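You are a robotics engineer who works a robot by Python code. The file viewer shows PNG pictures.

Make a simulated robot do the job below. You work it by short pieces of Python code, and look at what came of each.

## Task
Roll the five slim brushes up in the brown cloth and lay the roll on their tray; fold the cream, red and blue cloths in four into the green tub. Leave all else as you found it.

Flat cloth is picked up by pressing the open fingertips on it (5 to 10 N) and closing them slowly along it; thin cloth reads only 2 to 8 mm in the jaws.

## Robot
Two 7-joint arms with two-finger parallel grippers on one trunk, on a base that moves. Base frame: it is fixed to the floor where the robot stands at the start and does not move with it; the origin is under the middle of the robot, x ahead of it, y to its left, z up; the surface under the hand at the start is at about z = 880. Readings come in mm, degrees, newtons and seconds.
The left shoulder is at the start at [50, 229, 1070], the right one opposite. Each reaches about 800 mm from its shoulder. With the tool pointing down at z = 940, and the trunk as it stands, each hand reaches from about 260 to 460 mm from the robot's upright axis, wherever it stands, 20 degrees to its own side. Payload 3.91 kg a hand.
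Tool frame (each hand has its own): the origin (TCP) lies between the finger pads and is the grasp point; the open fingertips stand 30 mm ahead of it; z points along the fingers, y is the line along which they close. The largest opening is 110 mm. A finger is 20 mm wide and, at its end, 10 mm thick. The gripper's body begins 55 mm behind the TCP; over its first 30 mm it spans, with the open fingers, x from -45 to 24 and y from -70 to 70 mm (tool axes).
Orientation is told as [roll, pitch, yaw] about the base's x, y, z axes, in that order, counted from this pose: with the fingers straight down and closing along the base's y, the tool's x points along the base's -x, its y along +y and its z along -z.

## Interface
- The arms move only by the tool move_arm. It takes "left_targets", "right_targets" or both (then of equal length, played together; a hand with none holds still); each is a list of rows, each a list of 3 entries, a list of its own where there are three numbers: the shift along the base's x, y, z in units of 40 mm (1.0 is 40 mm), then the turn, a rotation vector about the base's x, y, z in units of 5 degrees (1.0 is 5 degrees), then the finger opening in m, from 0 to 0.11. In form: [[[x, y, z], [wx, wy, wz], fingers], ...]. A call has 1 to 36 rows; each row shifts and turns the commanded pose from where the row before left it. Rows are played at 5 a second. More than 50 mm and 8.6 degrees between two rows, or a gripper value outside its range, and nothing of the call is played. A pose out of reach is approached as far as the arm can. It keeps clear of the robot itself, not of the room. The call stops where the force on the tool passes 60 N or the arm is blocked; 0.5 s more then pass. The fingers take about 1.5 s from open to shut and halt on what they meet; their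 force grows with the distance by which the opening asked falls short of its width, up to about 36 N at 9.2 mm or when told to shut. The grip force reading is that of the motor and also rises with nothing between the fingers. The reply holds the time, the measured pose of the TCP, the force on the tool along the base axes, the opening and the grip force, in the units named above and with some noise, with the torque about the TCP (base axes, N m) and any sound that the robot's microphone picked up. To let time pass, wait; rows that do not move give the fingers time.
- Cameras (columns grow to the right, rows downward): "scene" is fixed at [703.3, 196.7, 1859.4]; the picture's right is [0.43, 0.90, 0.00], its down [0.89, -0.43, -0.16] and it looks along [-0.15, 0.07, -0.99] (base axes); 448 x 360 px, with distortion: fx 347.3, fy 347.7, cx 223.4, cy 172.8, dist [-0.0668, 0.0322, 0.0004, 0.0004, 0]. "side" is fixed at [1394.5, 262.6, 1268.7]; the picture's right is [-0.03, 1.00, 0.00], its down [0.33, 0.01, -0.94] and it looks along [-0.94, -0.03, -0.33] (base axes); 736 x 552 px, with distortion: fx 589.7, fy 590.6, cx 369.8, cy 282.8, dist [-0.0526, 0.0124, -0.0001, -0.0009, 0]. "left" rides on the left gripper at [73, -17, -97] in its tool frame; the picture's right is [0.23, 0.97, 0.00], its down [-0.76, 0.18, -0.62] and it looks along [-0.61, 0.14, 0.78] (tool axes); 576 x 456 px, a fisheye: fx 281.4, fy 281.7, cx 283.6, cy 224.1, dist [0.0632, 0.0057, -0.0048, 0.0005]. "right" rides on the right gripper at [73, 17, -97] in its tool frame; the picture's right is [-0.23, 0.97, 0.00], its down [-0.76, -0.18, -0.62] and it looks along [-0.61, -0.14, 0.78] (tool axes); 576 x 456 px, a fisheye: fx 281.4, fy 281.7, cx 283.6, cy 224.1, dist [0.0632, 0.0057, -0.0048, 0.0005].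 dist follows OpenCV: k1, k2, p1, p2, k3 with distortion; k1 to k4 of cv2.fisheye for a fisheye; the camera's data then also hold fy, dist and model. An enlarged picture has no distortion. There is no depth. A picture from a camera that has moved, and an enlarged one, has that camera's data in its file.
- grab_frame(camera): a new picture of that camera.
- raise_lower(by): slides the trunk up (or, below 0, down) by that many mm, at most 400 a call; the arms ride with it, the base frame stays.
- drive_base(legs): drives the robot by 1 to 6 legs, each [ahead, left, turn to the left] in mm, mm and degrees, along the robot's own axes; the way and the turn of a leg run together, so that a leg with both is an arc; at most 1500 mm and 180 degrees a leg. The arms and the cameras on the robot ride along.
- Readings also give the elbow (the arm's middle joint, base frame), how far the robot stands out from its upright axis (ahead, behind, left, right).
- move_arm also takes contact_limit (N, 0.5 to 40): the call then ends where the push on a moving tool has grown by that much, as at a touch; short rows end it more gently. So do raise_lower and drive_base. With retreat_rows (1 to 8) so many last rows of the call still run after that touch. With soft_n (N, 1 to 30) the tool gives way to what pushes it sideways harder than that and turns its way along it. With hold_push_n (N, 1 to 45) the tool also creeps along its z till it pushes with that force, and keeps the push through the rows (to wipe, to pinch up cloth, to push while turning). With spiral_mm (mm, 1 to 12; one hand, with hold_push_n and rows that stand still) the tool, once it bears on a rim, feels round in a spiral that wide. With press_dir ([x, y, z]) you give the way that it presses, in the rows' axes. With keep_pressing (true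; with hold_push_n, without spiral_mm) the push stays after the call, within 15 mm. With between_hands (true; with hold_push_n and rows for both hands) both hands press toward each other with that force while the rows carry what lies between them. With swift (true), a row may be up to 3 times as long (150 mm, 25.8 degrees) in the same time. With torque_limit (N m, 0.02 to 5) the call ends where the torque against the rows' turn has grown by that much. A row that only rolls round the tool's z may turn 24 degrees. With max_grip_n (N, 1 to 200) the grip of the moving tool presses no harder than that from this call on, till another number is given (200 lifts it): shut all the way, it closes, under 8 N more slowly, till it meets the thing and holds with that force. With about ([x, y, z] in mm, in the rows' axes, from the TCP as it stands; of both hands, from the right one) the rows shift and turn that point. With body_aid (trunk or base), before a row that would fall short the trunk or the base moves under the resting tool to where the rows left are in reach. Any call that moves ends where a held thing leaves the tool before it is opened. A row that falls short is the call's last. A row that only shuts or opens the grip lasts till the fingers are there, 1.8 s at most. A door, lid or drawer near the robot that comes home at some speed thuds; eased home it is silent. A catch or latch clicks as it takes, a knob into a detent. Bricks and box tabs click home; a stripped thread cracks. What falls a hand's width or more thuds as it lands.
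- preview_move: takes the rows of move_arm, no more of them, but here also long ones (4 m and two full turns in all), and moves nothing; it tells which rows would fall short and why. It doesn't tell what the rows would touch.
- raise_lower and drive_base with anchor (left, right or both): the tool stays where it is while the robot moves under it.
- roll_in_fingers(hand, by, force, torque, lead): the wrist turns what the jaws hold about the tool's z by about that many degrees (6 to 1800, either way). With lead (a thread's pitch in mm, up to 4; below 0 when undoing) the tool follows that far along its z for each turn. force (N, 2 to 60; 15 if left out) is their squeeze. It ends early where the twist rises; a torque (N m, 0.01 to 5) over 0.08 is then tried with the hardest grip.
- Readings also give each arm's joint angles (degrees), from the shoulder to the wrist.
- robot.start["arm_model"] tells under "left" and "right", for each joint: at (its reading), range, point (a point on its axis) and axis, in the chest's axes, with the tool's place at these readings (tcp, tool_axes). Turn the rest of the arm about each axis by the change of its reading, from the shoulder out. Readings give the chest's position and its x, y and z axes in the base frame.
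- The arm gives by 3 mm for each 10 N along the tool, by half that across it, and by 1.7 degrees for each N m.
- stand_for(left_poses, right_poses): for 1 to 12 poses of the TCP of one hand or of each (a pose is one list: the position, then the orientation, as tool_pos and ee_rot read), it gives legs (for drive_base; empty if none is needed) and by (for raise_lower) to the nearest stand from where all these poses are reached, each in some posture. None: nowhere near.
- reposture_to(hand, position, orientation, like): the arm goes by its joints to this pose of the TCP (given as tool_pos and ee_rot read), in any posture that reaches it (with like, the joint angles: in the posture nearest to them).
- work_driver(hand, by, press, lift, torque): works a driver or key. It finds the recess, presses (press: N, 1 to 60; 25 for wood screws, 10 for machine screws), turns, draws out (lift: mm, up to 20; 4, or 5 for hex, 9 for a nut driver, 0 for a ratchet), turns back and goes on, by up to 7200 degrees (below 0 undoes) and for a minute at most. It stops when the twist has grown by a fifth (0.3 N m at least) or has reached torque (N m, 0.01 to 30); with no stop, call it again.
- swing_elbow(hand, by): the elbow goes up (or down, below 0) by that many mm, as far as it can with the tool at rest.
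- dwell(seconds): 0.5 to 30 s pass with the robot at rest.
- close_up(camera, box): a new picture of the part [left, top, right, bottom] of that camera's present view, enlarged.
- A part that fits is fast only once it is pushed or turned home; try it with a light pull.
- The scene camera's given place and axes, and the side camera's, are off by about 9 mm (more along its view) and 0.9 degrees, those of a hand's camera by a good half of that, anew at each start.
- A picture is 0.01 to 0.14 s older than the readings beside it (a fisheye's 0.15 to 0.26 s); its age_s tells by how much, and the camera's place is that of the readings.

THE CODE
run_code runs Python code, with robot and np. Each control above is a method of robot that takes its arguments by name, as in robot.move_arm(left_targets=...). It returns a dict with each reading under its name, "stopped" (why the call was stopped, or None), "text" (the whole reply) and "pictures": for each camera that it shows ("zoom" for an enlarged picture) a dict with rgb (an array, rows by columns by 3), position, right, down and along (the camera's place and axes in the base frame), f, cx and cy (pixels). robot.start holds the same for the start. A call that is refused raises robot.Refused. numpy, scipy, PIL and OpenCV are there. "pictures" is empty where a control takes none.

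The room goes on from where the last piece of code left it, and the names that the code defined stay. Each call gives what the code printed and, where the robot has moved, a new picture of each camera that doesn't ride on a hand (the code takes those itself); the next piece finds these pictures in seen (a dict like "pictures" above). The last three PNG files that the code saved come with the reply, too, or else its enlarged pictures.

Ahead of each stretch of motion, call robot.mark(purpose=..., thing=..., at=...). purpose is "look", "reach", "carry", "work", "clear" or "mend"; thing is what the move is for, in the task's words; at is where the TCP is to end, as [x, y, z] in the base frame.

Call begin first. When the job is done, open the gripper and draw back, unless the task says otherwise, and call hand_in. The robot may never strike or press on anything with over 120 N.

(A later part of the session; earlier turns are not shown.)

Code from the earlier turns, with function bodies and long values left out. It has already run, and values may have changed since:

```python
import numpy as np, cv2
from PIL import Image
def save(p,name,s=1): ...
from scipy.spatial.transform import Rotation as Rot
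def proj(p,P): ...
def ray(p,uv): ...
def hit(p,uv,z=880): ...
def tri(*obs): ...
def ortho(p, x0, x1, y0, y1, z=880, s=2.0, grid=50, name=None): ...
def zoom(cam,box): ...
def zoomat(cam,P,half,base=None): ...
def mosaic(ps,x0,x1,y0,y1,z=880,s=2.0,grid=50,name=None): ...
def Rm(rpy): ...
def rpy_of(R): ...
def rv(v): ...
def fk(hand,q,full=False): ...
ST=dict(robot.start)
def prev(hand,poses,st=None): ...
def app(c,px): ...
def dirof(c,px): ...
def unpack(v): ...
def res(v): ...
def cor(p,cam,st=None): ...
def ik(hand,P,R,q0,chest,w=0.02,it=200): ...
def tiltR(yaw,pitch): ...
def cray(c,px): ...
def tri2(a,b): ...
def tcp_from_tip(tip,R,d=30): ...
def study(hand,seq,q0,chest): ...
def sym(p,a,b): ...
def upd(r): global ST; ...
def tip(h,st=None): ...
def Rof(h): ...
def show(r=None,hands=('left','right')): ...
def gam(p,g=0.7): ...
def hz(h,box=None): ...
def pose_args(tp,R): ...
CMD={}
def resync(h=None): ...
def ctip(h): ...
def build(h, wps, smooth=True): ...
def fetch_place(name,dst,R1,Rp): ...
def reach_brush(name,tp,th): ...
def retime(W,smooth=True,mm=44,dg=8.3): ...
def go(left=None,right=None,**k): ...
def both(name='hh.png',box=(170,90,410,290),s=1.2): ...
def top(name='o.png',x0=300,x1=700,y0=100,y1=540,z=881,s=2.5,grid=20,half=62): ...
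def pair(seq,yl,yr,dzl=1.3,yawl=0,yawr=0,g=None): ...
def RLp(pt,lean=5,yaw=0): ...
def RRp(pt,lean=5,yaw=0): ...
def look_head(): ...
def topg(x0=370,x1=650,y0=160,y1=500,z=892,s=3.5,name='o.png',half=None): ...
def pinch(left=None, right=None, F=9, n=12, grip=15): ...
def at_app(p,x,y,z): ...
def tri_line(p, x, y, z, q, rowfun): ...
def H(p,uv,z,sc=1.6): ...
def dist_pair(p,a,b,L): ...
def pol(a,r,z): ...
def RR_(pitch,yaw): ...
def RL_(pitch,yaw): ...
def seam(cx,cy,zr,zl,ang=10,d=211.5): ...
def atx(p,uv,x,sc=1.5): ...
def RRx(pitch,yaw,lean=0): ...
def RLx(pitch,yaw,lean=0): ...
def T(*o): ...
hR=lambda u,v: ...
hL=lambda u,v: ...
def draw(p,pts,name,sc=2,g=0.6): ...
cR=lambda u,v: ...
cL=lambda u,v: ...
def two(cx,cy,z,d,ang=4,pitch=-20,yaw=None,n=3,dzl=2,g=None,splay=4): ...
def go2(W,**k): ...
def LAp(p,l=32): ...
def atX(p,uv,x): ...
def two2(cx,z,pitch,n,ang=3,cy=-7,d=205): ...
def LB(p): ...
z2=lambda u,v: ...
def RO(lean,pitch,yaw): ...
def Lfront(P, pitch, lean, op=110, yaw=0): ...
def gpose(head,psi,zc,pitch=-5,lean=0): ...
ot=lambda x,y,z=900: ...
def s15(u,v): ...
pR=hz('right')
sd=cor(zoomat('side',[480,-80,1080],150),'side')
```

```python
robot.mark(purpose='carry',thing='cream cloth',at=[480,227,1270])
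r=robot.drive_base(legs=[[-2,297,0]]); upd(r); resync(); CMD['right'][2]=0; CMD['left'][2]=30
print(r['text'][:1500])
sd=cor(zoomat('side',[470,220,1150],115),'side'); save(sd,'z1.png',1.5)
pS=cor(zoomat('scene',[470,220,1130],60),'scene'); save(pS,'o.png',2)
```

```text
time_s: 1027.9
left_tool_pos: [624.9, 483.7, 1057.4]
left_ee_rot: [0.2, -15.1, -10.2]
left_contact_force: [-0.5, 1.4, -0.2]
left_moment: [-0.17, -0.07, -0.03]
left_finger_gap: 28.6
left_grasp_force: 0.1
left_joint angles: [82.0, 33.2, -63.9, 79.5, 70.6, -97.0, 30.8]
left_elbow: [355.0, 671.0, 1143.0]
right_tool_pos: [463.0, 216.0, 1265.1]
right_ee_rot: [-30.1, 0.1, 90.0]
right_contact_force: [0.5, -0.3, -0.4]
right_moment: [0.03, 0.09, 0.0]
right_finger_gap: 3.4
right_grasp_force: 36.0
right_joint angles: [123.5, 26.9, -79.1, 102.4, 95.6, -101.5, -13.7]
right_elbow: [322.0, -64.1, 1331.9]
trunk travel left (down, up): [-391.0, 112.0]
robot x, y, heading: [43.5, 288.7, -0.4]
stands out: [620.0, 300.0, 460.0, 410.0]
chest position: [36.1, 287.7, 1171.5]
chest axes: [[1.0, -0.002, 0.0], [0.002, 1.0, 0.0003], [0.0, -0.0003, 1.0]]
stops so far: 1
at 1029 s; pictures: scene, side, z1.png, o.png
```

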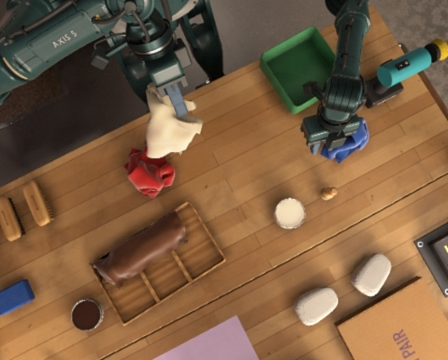

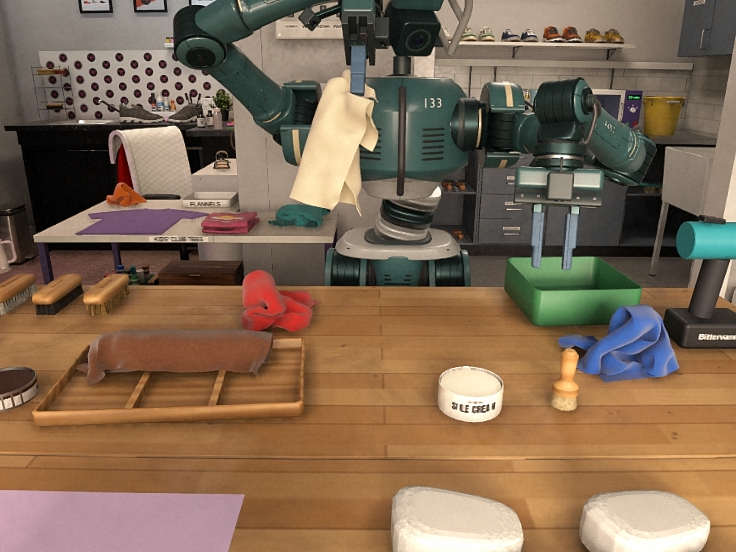

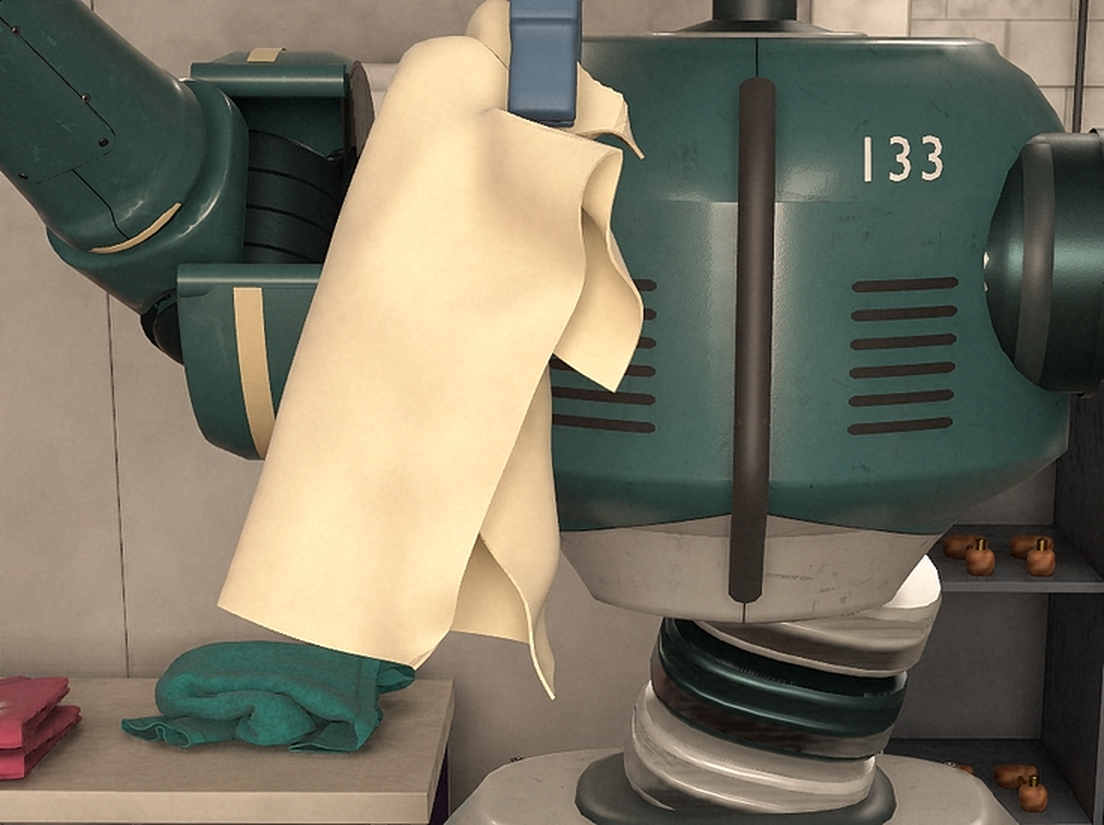

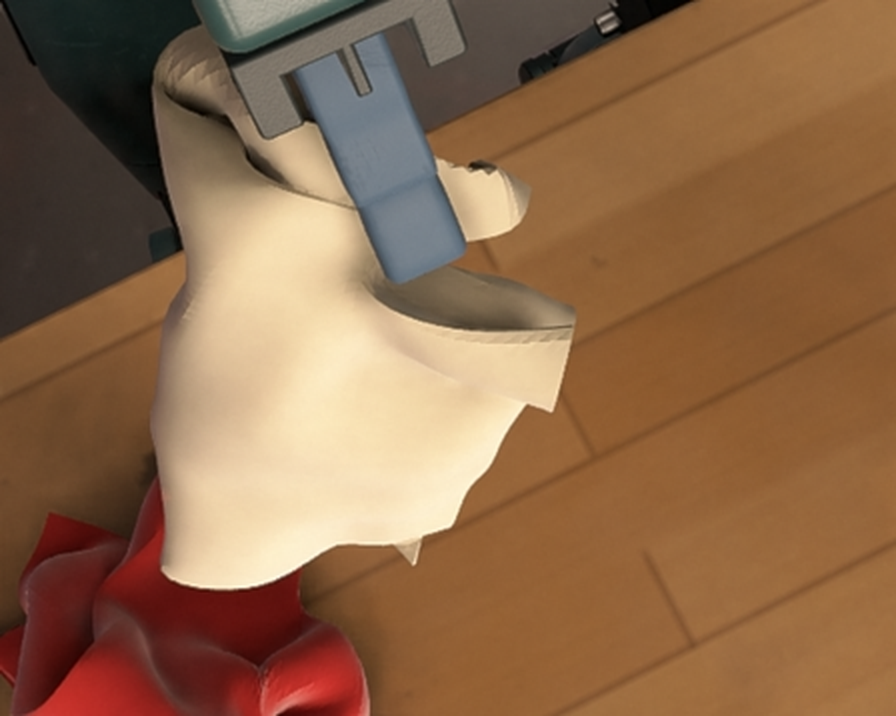

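```python
def z2s(u,v): return (u/2,v/2)
print('A',T((sd,s15(615,392)),(pS,z2s(552,412))))
print('C',T((sd,s15(553,698)),(pS,z2s(415,565))))
print('D?',T((sd,s15(415,668)),(pS,z2s(415,565))),T((sd,s15(415,668)),(pS,z2s(452,527))))
print('top',T((sd,s15(622,152)),(pS,z2s(575,325))))
print('edge',T((sd,s15(642,315)),(pS,z2s(575,312))))
```

```text
A (array([ 508.9,  234.1, 1164.2]), [3.9, 3.9])
C (array([ 506.8,  197.5, 1066.3]), [20.8, 20.8])
D? (array([ 510.4,  175.4, 1076.5]), [1.5, 1.5]) (array([ 505.2,  182.7, 1075.8]), [9.3, 9.3])
top (array([ 511.8,  240.3, 1236.3]), [0.5, 0.5])
edge (array([ 493.2,  246. , 1186.5]), [0.0, 0.0])
at 1029 s; pictures: none, as the robot has not moved
```

```python
CH=np.array(ST['chest position'])
def simpath(h,W,q=None,n=8):
    q=np.array(ST[h+'_joint angles']) if q is None else q
    P0,R0=tip(h),Rof(h)
    for P,R in W:
        d=Rot.from_matrix(R@R0.T).as_rotvec()
        for i in range(1,n+1):
            Ri=Rot.from_rotvec(d*i/n).as_matrix()@R0; Pi=P0+(np.array(P)-P0)*i/n
            q,e,a,el=ik(h,Pi-30*Ri[:,2],Ri,q,np.array(ST['chest position']),it=25)
        print(np.round(P),np.round(q),round(e,1),round(a,1),'elbow',np.round(el))
        P0,R0=np.array(P,float),R
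    return q
q=simpath('left',[([560,420,1100],rv([-50,0,0])@RR_(-15,-55)),([497,300,1165],RLp(0,103)),([497,222,1183],RLp(0,103)),([500,330,1290],RLp(-30,45)),([500,420,1220],RLp(-30,0))])
```

```text
[ 560  420 1100] [ 45.  46. -26.  99. 112. -62. -18.] 0.0 0.0 elbow [ 255.  734. 1027.]
[ 497  300 1165] [ 28.   5.  -8. 100. 116. -67. -60.] 0.0 0.0 elbow [247. 541. 907.]
[ 497  222 1183] [ 32.   2. -20.  98. 113. -55. -61.] 0.0 0.0 elbow [268. 521. 920.]
[ 500  330 1290] [ 84.  35. -37. 101. 102. -77. -38.] 0.0 0.0 elbow [ 346.  686. 1161.]
[ 500  420 1220] [119.  46. -80. 109.  98. -87. -27.] 0.0 0.0 elbow [ 286.  724. 1288.]
at 1029 s; pictures: none, as the robot has not moved
```

```python
robot.mark(purpose='carry',thing='cream cloth',at=[463,216,1365])
r=upd(robot.raise_lower(by=100)); resync(); CMD['right'][2]=0; CMD['left'][2]=30
print(tip('left'),tip('right'),ST['chest position'],ST['trunk travel left (down, up)'])
robot.mark(purpose='reach',thing='cream cloth corner',at=[497,330,1262])
r=go(left=[([570,420,1195],rv([-45,0,0])@RR_(-12,-52),36,7),([499,300,1265],RLp(0,98),40,7)])
print(ST['left_elbow'])
pL=hz('left',(130,40,430,340)); save(pL,'z2.png',1.6)
sd=cor(zoomat('side',[490,240,1250],115),'side'); save(sd,'z1.png',1.5)
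pS=cor(zoomat('scene',[490,240,1260],60),'scene'); save(pS,'o.png',2)
```

```text
[ 639.   481.7 1130.1] [ 478.3  222.8 1339. ] [36.5, 288.3, 1271.7] [-491.0, 12.0]
t 1035.0 stopped: None {}
  left tip [ 498.4  300.5 1266.1] rot [179.5, -82.1, 90.7] F [-2.3, 2.2, -0.2] gap 40.5 grip 0.0 q [ 39  26 -24 102 119 -58 -52]
[281.0, 644.1, 1064.1]
at 1035 s; pictures: scene, side, z2.png, z1.png, o.png
```

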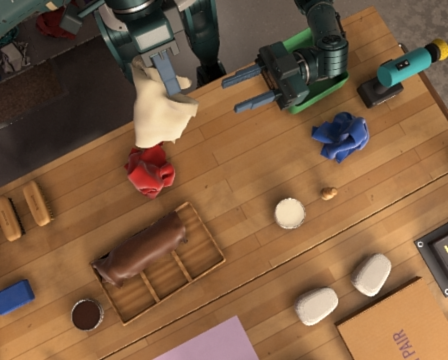

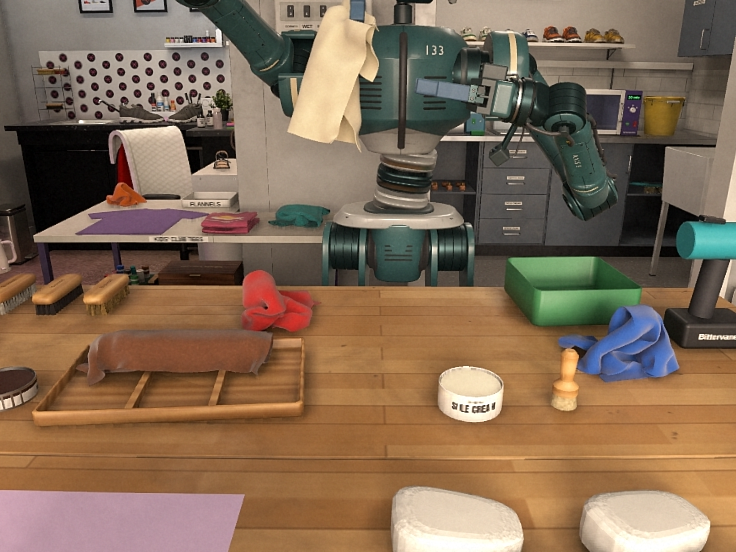

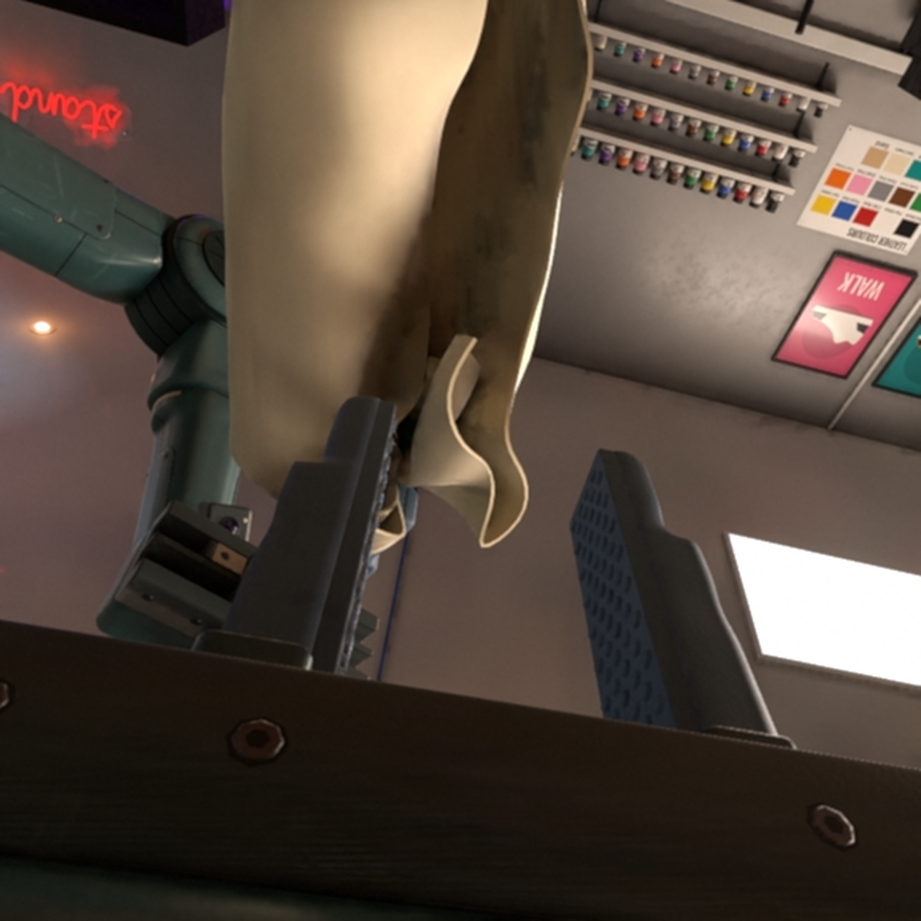

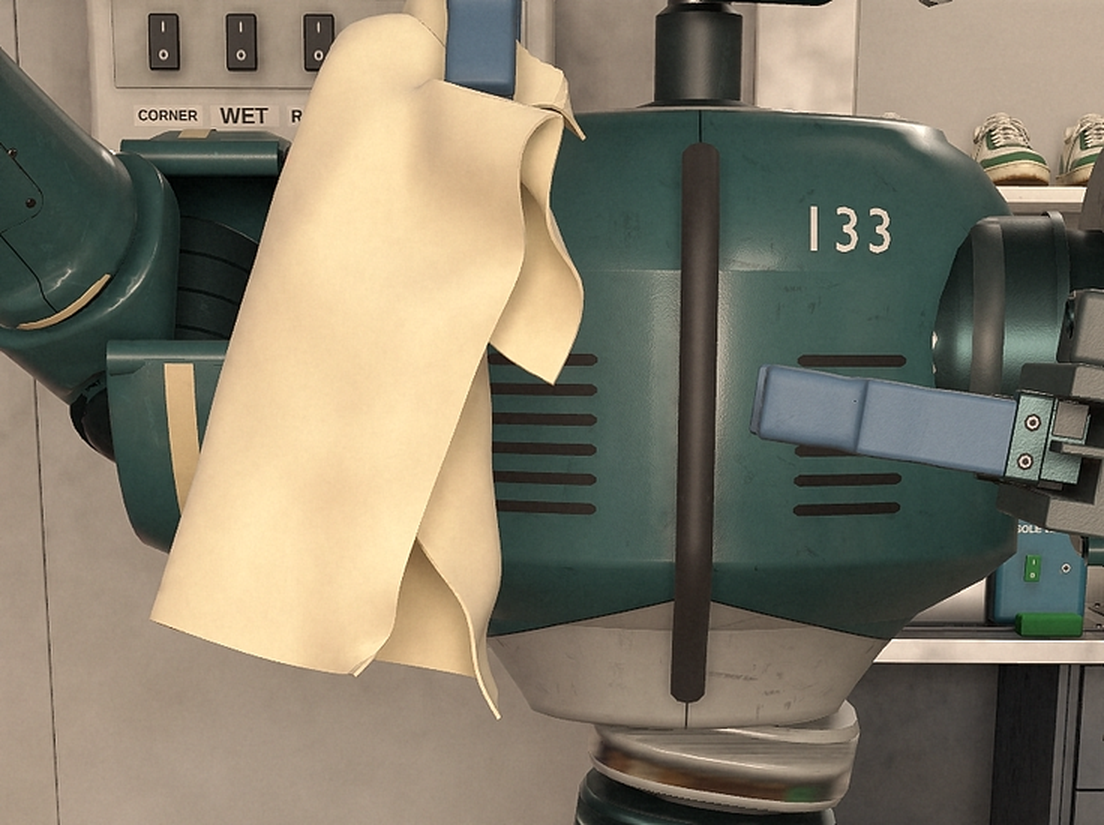

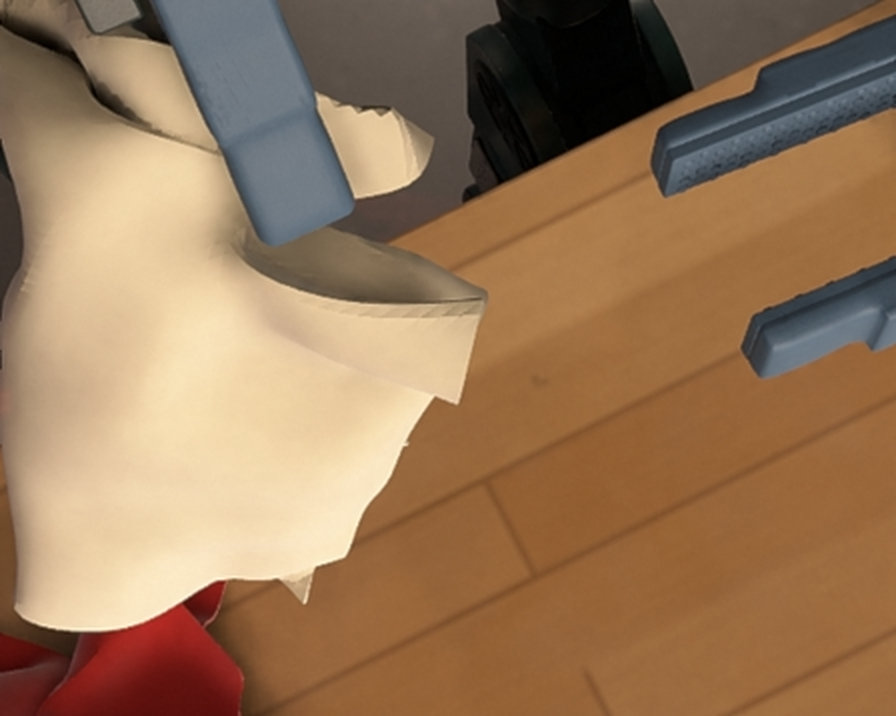

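```python
def h16(u,v): return (u/1.6,v/1.6)
print('A',T((sd,s15(555,384)),(pL,h16(474,339))))
print('top',T((sd,s15(560,115)),(pL,h16(484,546))))
for q in [(583,300),(572,260),(550,200)]:
    for l in [(450,415),(462,445),(490,480)]:
        X,e=T((sd,s15(*q)),(pL,h16(*l)))
        if e[0]<2.5: print(q,l,X,e)
for q in [(520,250),(500,305),(485,350),(470,395),(445,460)]:
    for l in [(527,490),(510,430),(518,380),(530,320),(545,250),(560,180)]:
        X,e=T((sd,s15(*q)),(pL,h16(*l)))
        if e[0]<3: print('front',q,l,X,e)
print('fingertips',T((sd,s15(760,400)),(pL,h16(585,487))),tip('left'))
```

```text
A (array([ 494.9,  238.2, 1263.1]), [0.6, 0.6])
top (array([ 514.8,  239.7, 1337. ]), [0.3, 0.3])
(583, 300) (450, 415) [ 492.7  245.5 1285.6] [1.3, 1.3]
(572, 260) (462, 445) [ 498.5  242.3 1297. ] [1.1, 1.1]
(550, 200) (490, 480) [ 510.9  235.9 1313.1] [1.2, 1.2]
front (520, 250) (510, 430) [ 514.   227.1 1298.9] [1.5, 1.5]
front (500, 305) (518, 380) [ 512.7  221.3 1283.8] [1.2, 1.2]
fingertips (array([ 519.7,  300. , 1258.9]), [0.5, 0.5]) [ 498.4  300.5 1266.1]
at 1035 s; pictures: none, as the robot has not moved
```

```python
robot.mark(purpose='reach',thing='cream cloth corner',at=[494,247,1279])
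r=go(left=[([494,262,1275],RLp(0,105),26,3),([494,219,1287],RLp(0,106),22,3)])
r=go(left=[(None,None,0,1)])
print(ST['left_elbow'])
pL=hz('left',(130,40,430,340)); save(pL,'z2.png',1.6)
sd=cor(zoomat('side',[490,240,1250],115),'side'); save(sd,'z1.png',1.5)
```

```text
t 1036.8 stopped: None {}
  left tip [ 493.7  218.9 1287.9] rot [-179.3, -73.9, 89.3] F [-2.3, 1.9, -0.3] gap 21.4 grip 0.1 q [ 41  14 -30 101 115 -48 -54]
t 1037.7 stopped: None {}
  left tip [ 493.9  218.7 1287.9] rot [-179.2, -73.9, 89.3] F [-2.3, 2.0, -0.2] gap 1.9 grip 36.4 q [ 41  14 -30 101 115 -48 -54]
[298.0, 583.0, 1053.0]
at 1038 s; pictures: scene, side, z2.png, z1.png
```

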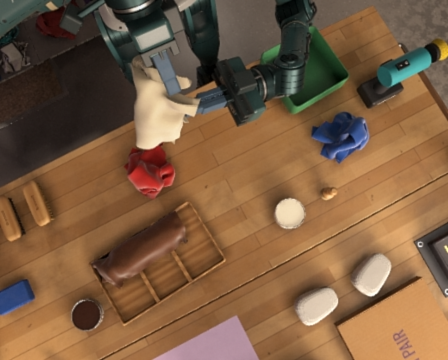

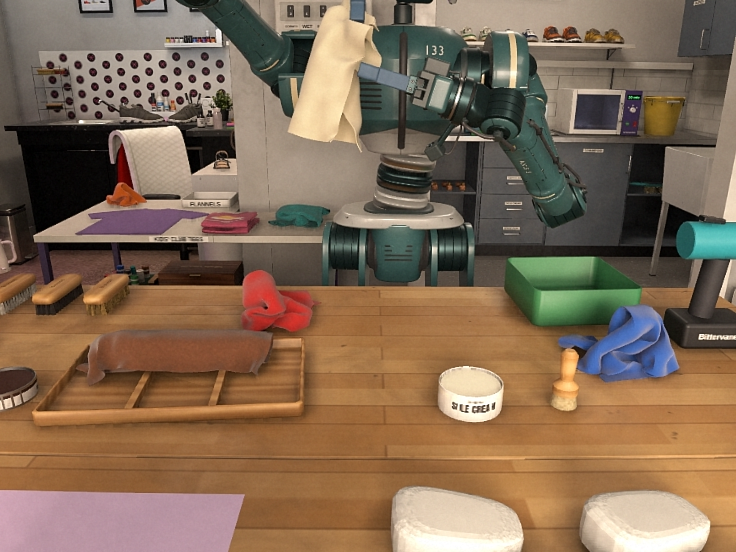

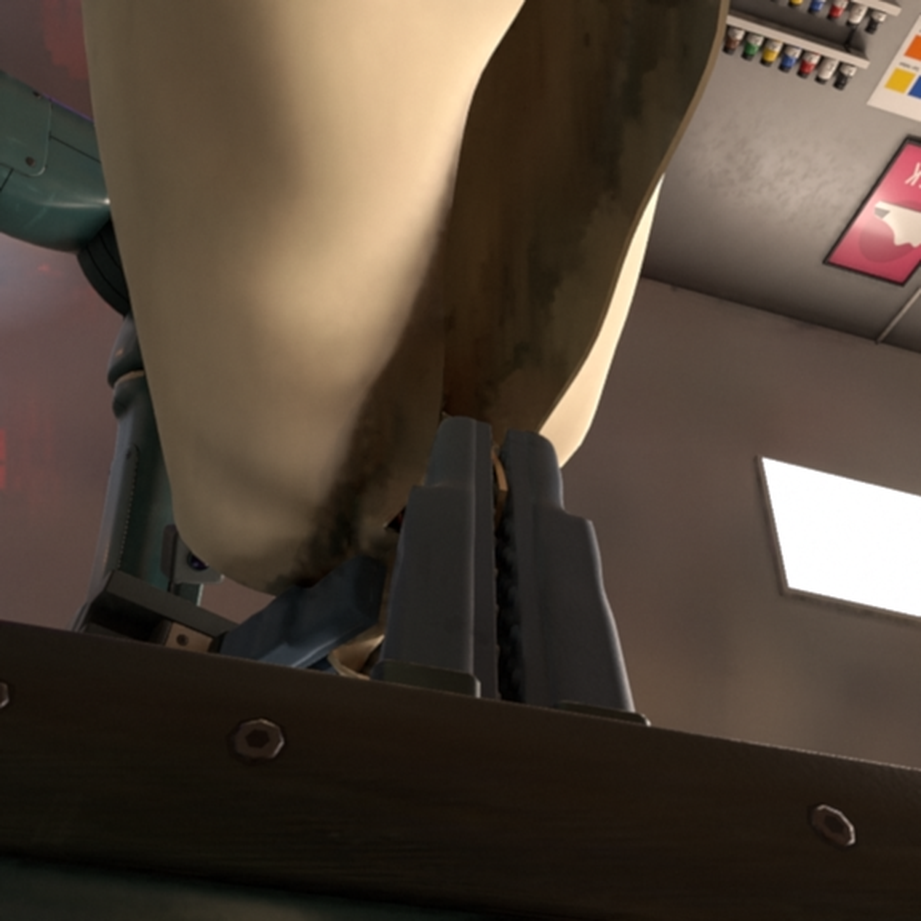

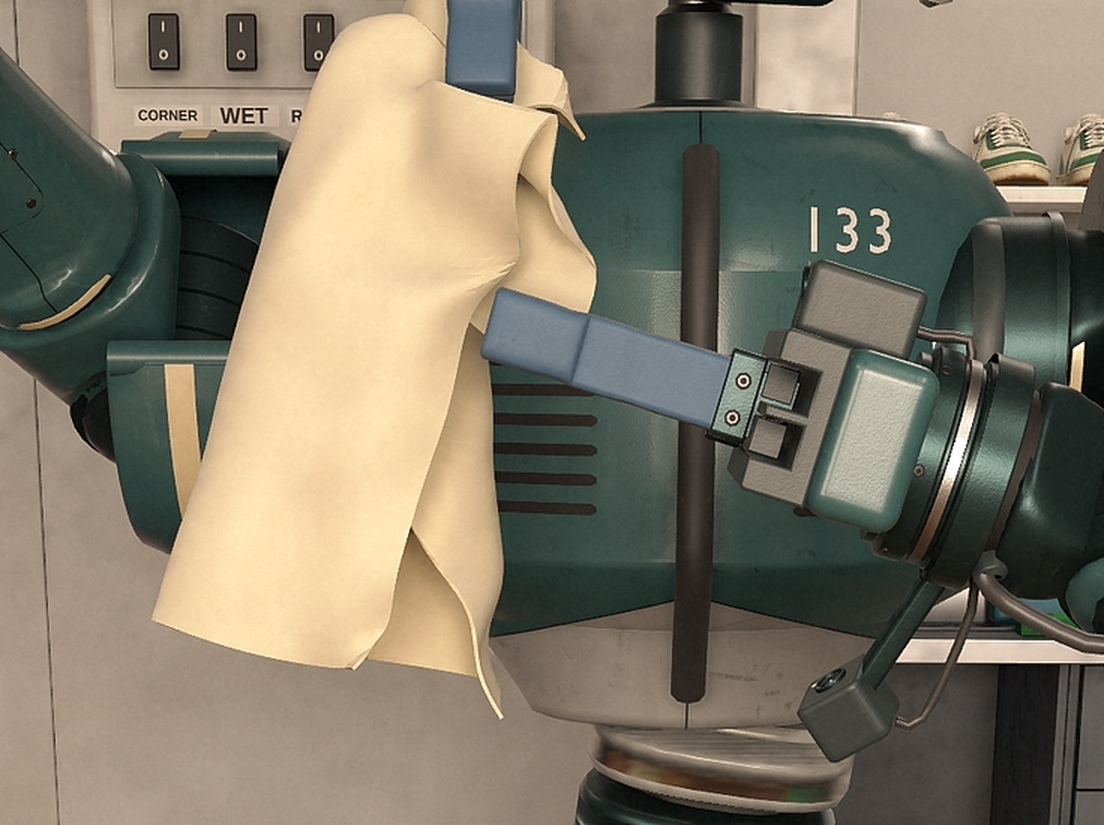

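```python
robot.mark(purpose='carry',thing='cream cloth',at=[490,350,1345])
r=go(right=[(None,None,40,1)],quiet=True)
r=go(left=[([496,285,1300],RLp(-8,62),0,6),([500,350,1315],RLp(-20,0),0,8)],right=[([480,165,1335],RRp(-20,25),40,6),([490,120,1200],RRp(0,62),40,8)])
print(ST['left_elbow'],ST['right_elbow'])
pR=hz('right'); save(pR,'z2.png',1.6)
sd=cor(zoomat('side',[490,300,1130],190),'side'); save(sd,'z1.png',1.5)
pS=cor(zoomat('scene',[490,300,1150],70),'scene'); save(pS,'o.png',2)
```

```text
t 1042.6 stopped: None {}
  left tip [ 499.5  349.9 1316.2] rot [19.9, 0.3, -90.0] F [-0.3, 1.2, -0.3] gap 1.9 grip 35.8 q [ 118   24  -79   92   98 -104  -20]
  right tip [ 489.7  119.6 1200.3] rot [-0.6, -62.1, 90.6] F [0.3, 0.1, 0.2] gap 40.5 grip 0.2 q [ 74  65 -64  99 139 -69 -64]
[343.1, 622.8, 1411.9] [227.8, -215.1, 1237.9]
at 1044 s; pictures: scene, side, z2.png, z1.png, o.png
```

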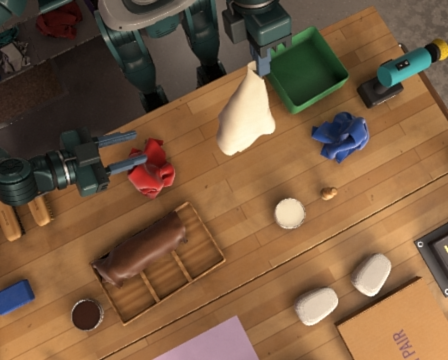

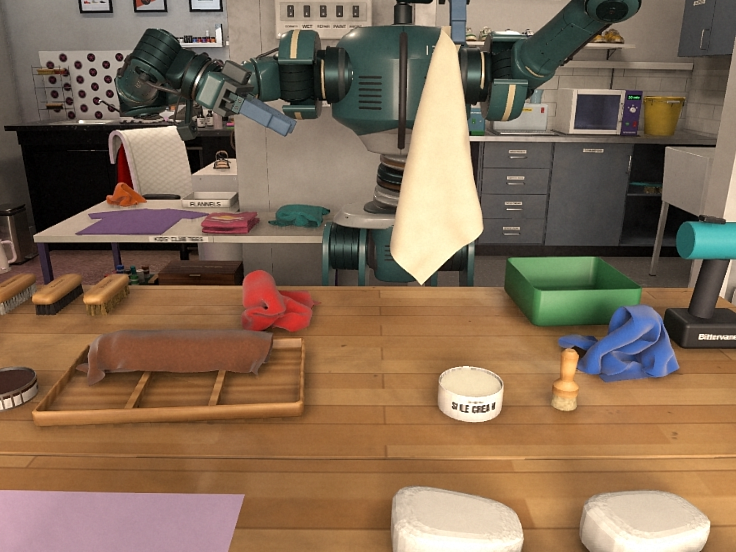

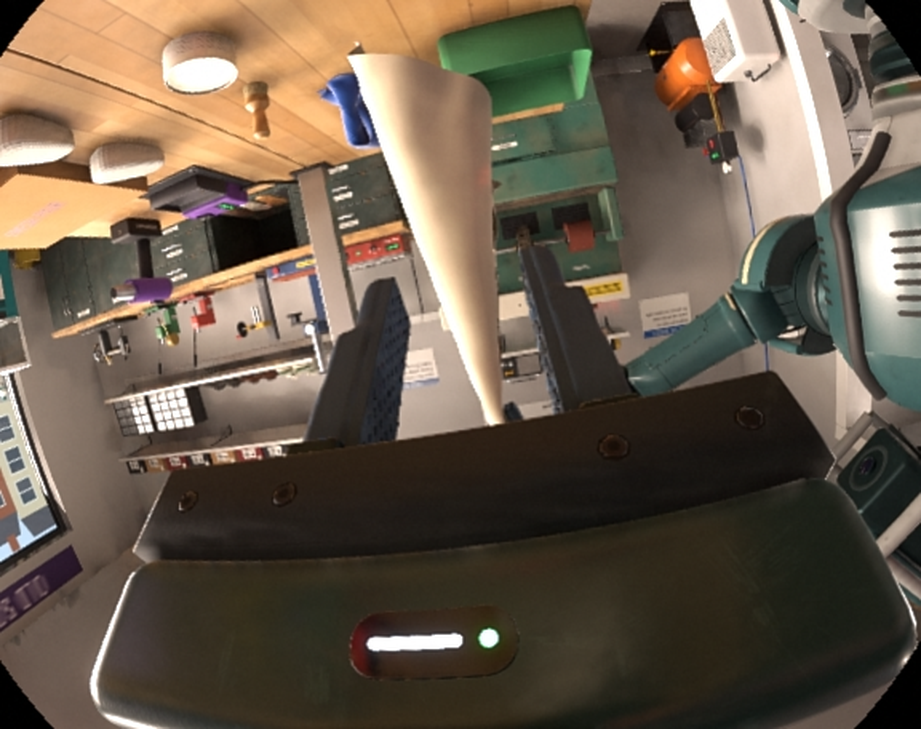

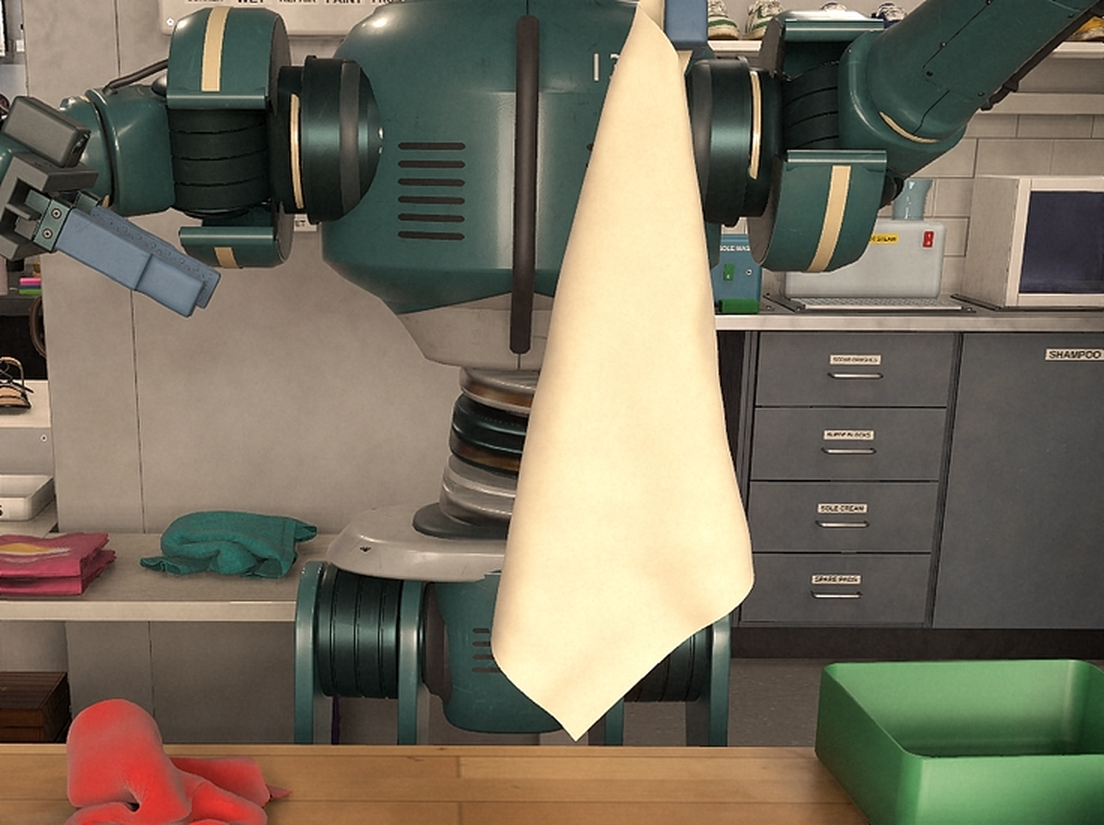

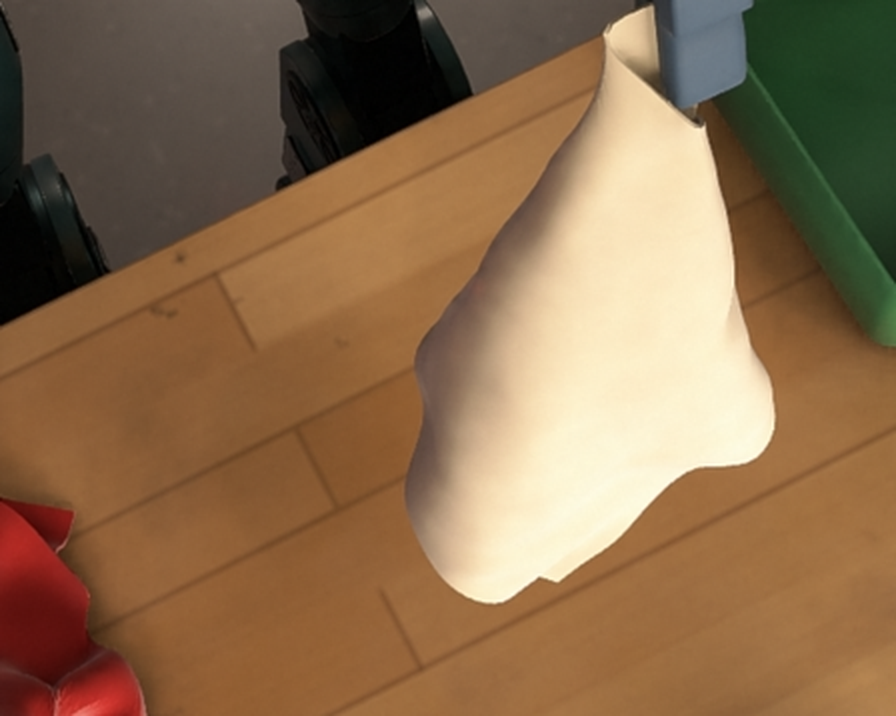

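```python
pL=hz('left'); save(pL,'z1.png',1.8)
pR=hz('right',(180,0,400,220)); save(pR,'z2.png',1.6)
```

```text
at 1047 s; pictures: z1.png, z2.png
```

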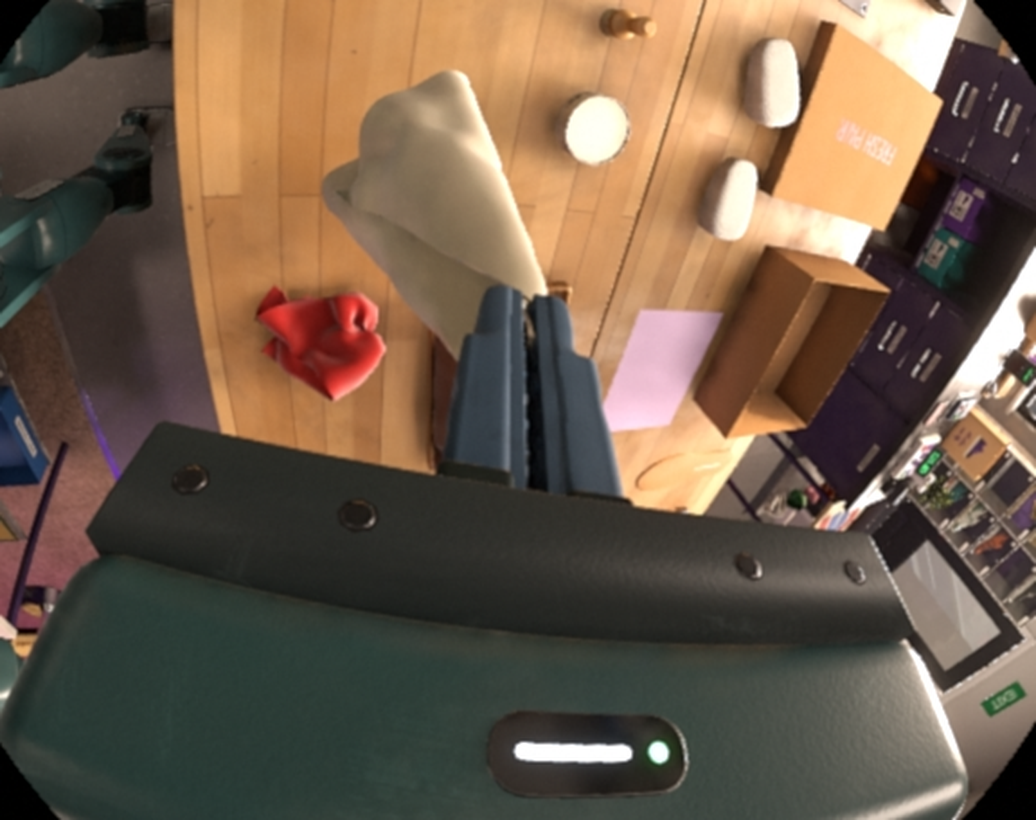

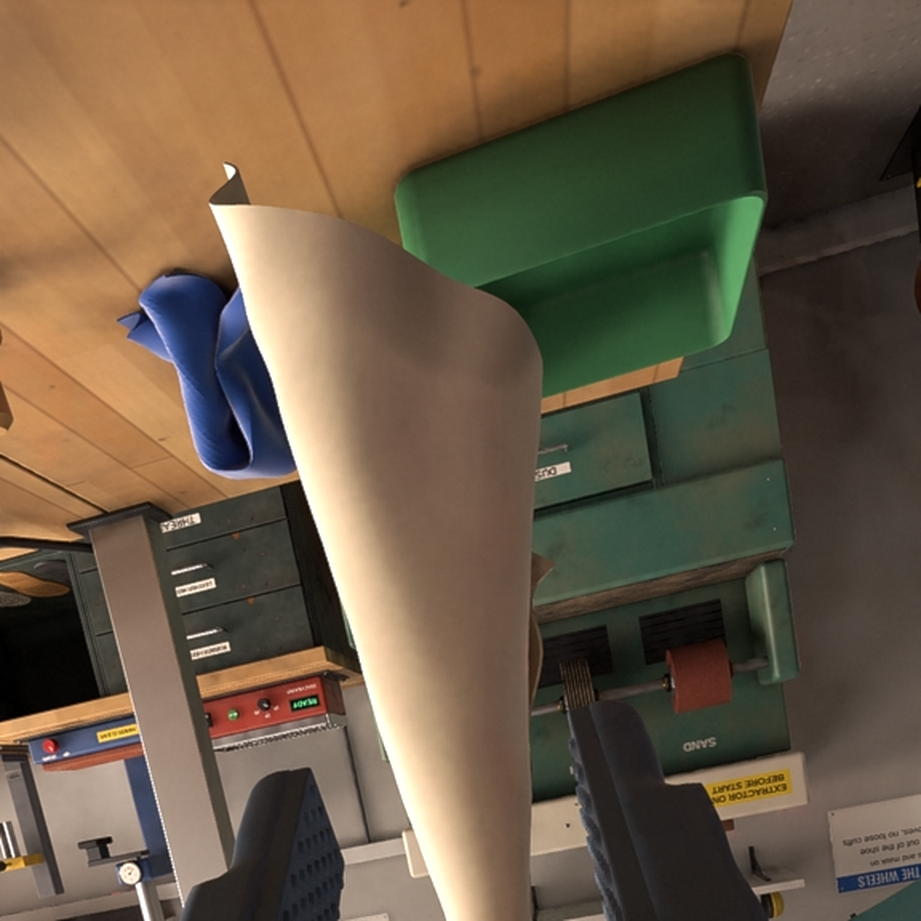

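```python
pL=hz('left',(160,25,320,185)); im=Image.fromarray(gam(pL,1.0)); 
a=pL['rgb'].astype(float); 
Image.fromarray(np.clip((a-70)*1.9,0,255).astype(np.uint8)).resize((1152,1152),Image.LANCZOS).save('z1.png')
```

```text
at 1047 s; pictures: z1.png
```

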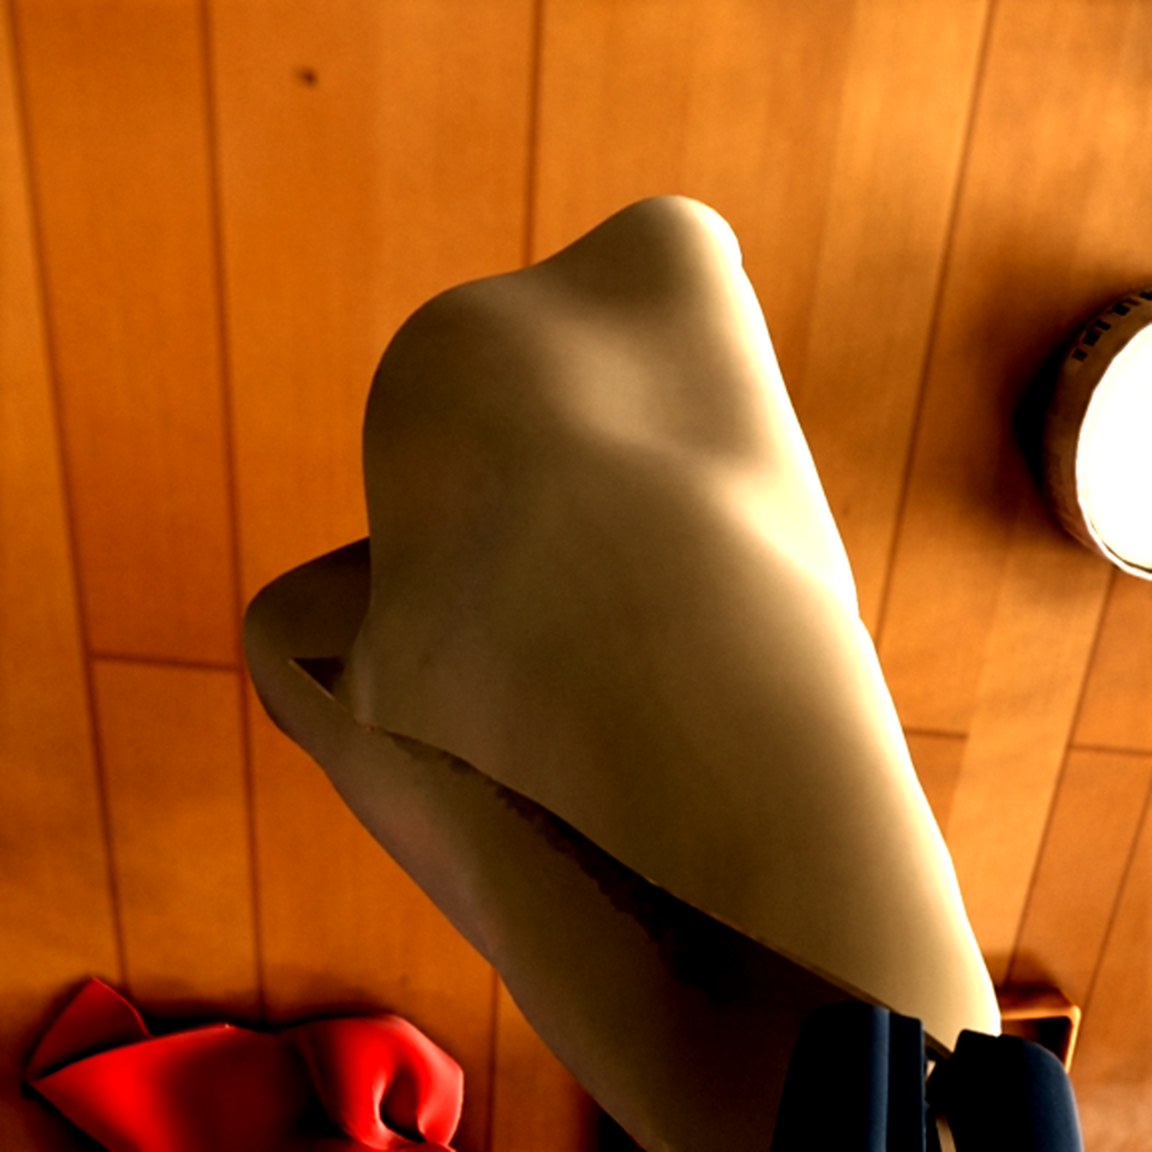

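```python
print('D',T((pL,(290/2,658/2)),(pR,h16(553,565))))
for q in [(533,600),(538,625),(543,650),(540,690),(532,715)]:
    best=None
    for l in np.linspace([330,695],[720,915],60):
        X,e=T((pL,l/2),(pR,h16(*q)))
        if best is None or e[0]<best[1][0]: best=(X,e,l)
    print(q,best)
print('bottom',T((sd,s15(576,740)),(pR,h16(226,163))))
print('back fold',T((pL,(246/2,610/2)),(pR,h16(540,350))))
```

```text
D (array([ 455.3,  330.9, 1125. ]), [2.2, 2.2])
(533, 600) (array([ 463. ,  328.9, 1135.7]), [0.3, 0.3], array([330., 695.]))
(538, 625) (array([ 462.5,  331.8, 1144.5]), [0.1, 0.1], array([330., 695.]))
(543, 650) (array([ 462. ,  334.7, 1153.5]), [0.1, 0.1], array([330., 695.]))
(540, 690) (array([ 465.7,  337.1, 1167.7]), [0.1, 0.1], array([363.1, 713.6]))
(532, 715) (array([ 470.6,  337.2, 1176.4]), [0.0, 0.0], array([402.7, 736. ]))
bottom (array([539.7, 316.2, 971.4]), [3.3, 3.3])
back fold (array([ 449.3,  318.5, 1057.3]), [3.8, 3.8])
at 1047 s; pictures: none, as the robot has not moved
```

```python
robot.mark(purpose='reach',thing='cream cloth second corner',at=[478,205,1150])
r=go(left=[([500,350,1315],RLx(-20,45,0),0,9)],right=[([478,232,1150],RRx(0,-3,92),26,9)])
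print(ST['left_elbow'],ST['right_elbow'])
def enh(p,lo=50,k=1.5): return np.clip((p['rgb'].astype(float)-lo)*k,0,255).astype(np.uint8)
pR=hz('right',(170,70,410,310)); save(pR,'z2.png',1.6)
pL=hz('left',(160,25,320,185)); Image.fromarray(enh(pL)).resize((922,922),Image.LANCZOS).save('z1.png')
sd=cor(zoomat('side',[490,300,1130],120),'side'); save(sd,'o.png',1.5)
```

```text
t 1048.7 stopped: None {}
  left tip [ 499.7  349.2 1315.2] rot [19.8, 0.2, -45.1] F [-0.1, 1.3, -0.3] gap 1.9 grip 36.6 q [ 132   14  -99   82  111 -104   19]
  right tip [ 477.9  232.1 1150.5] rot [176.3, -88.0, -89.6] F [0.4, 0.0, 0.5] gap 27.4 grip 0.0 q [ 37  49 -46 104 145 -47 -82]
[318.0, 570.1, 1472.2] [226.1, -166.0, 1109.0]
at 1050 s; pictures: scene, side, z2.png, z1.png, o.png
```

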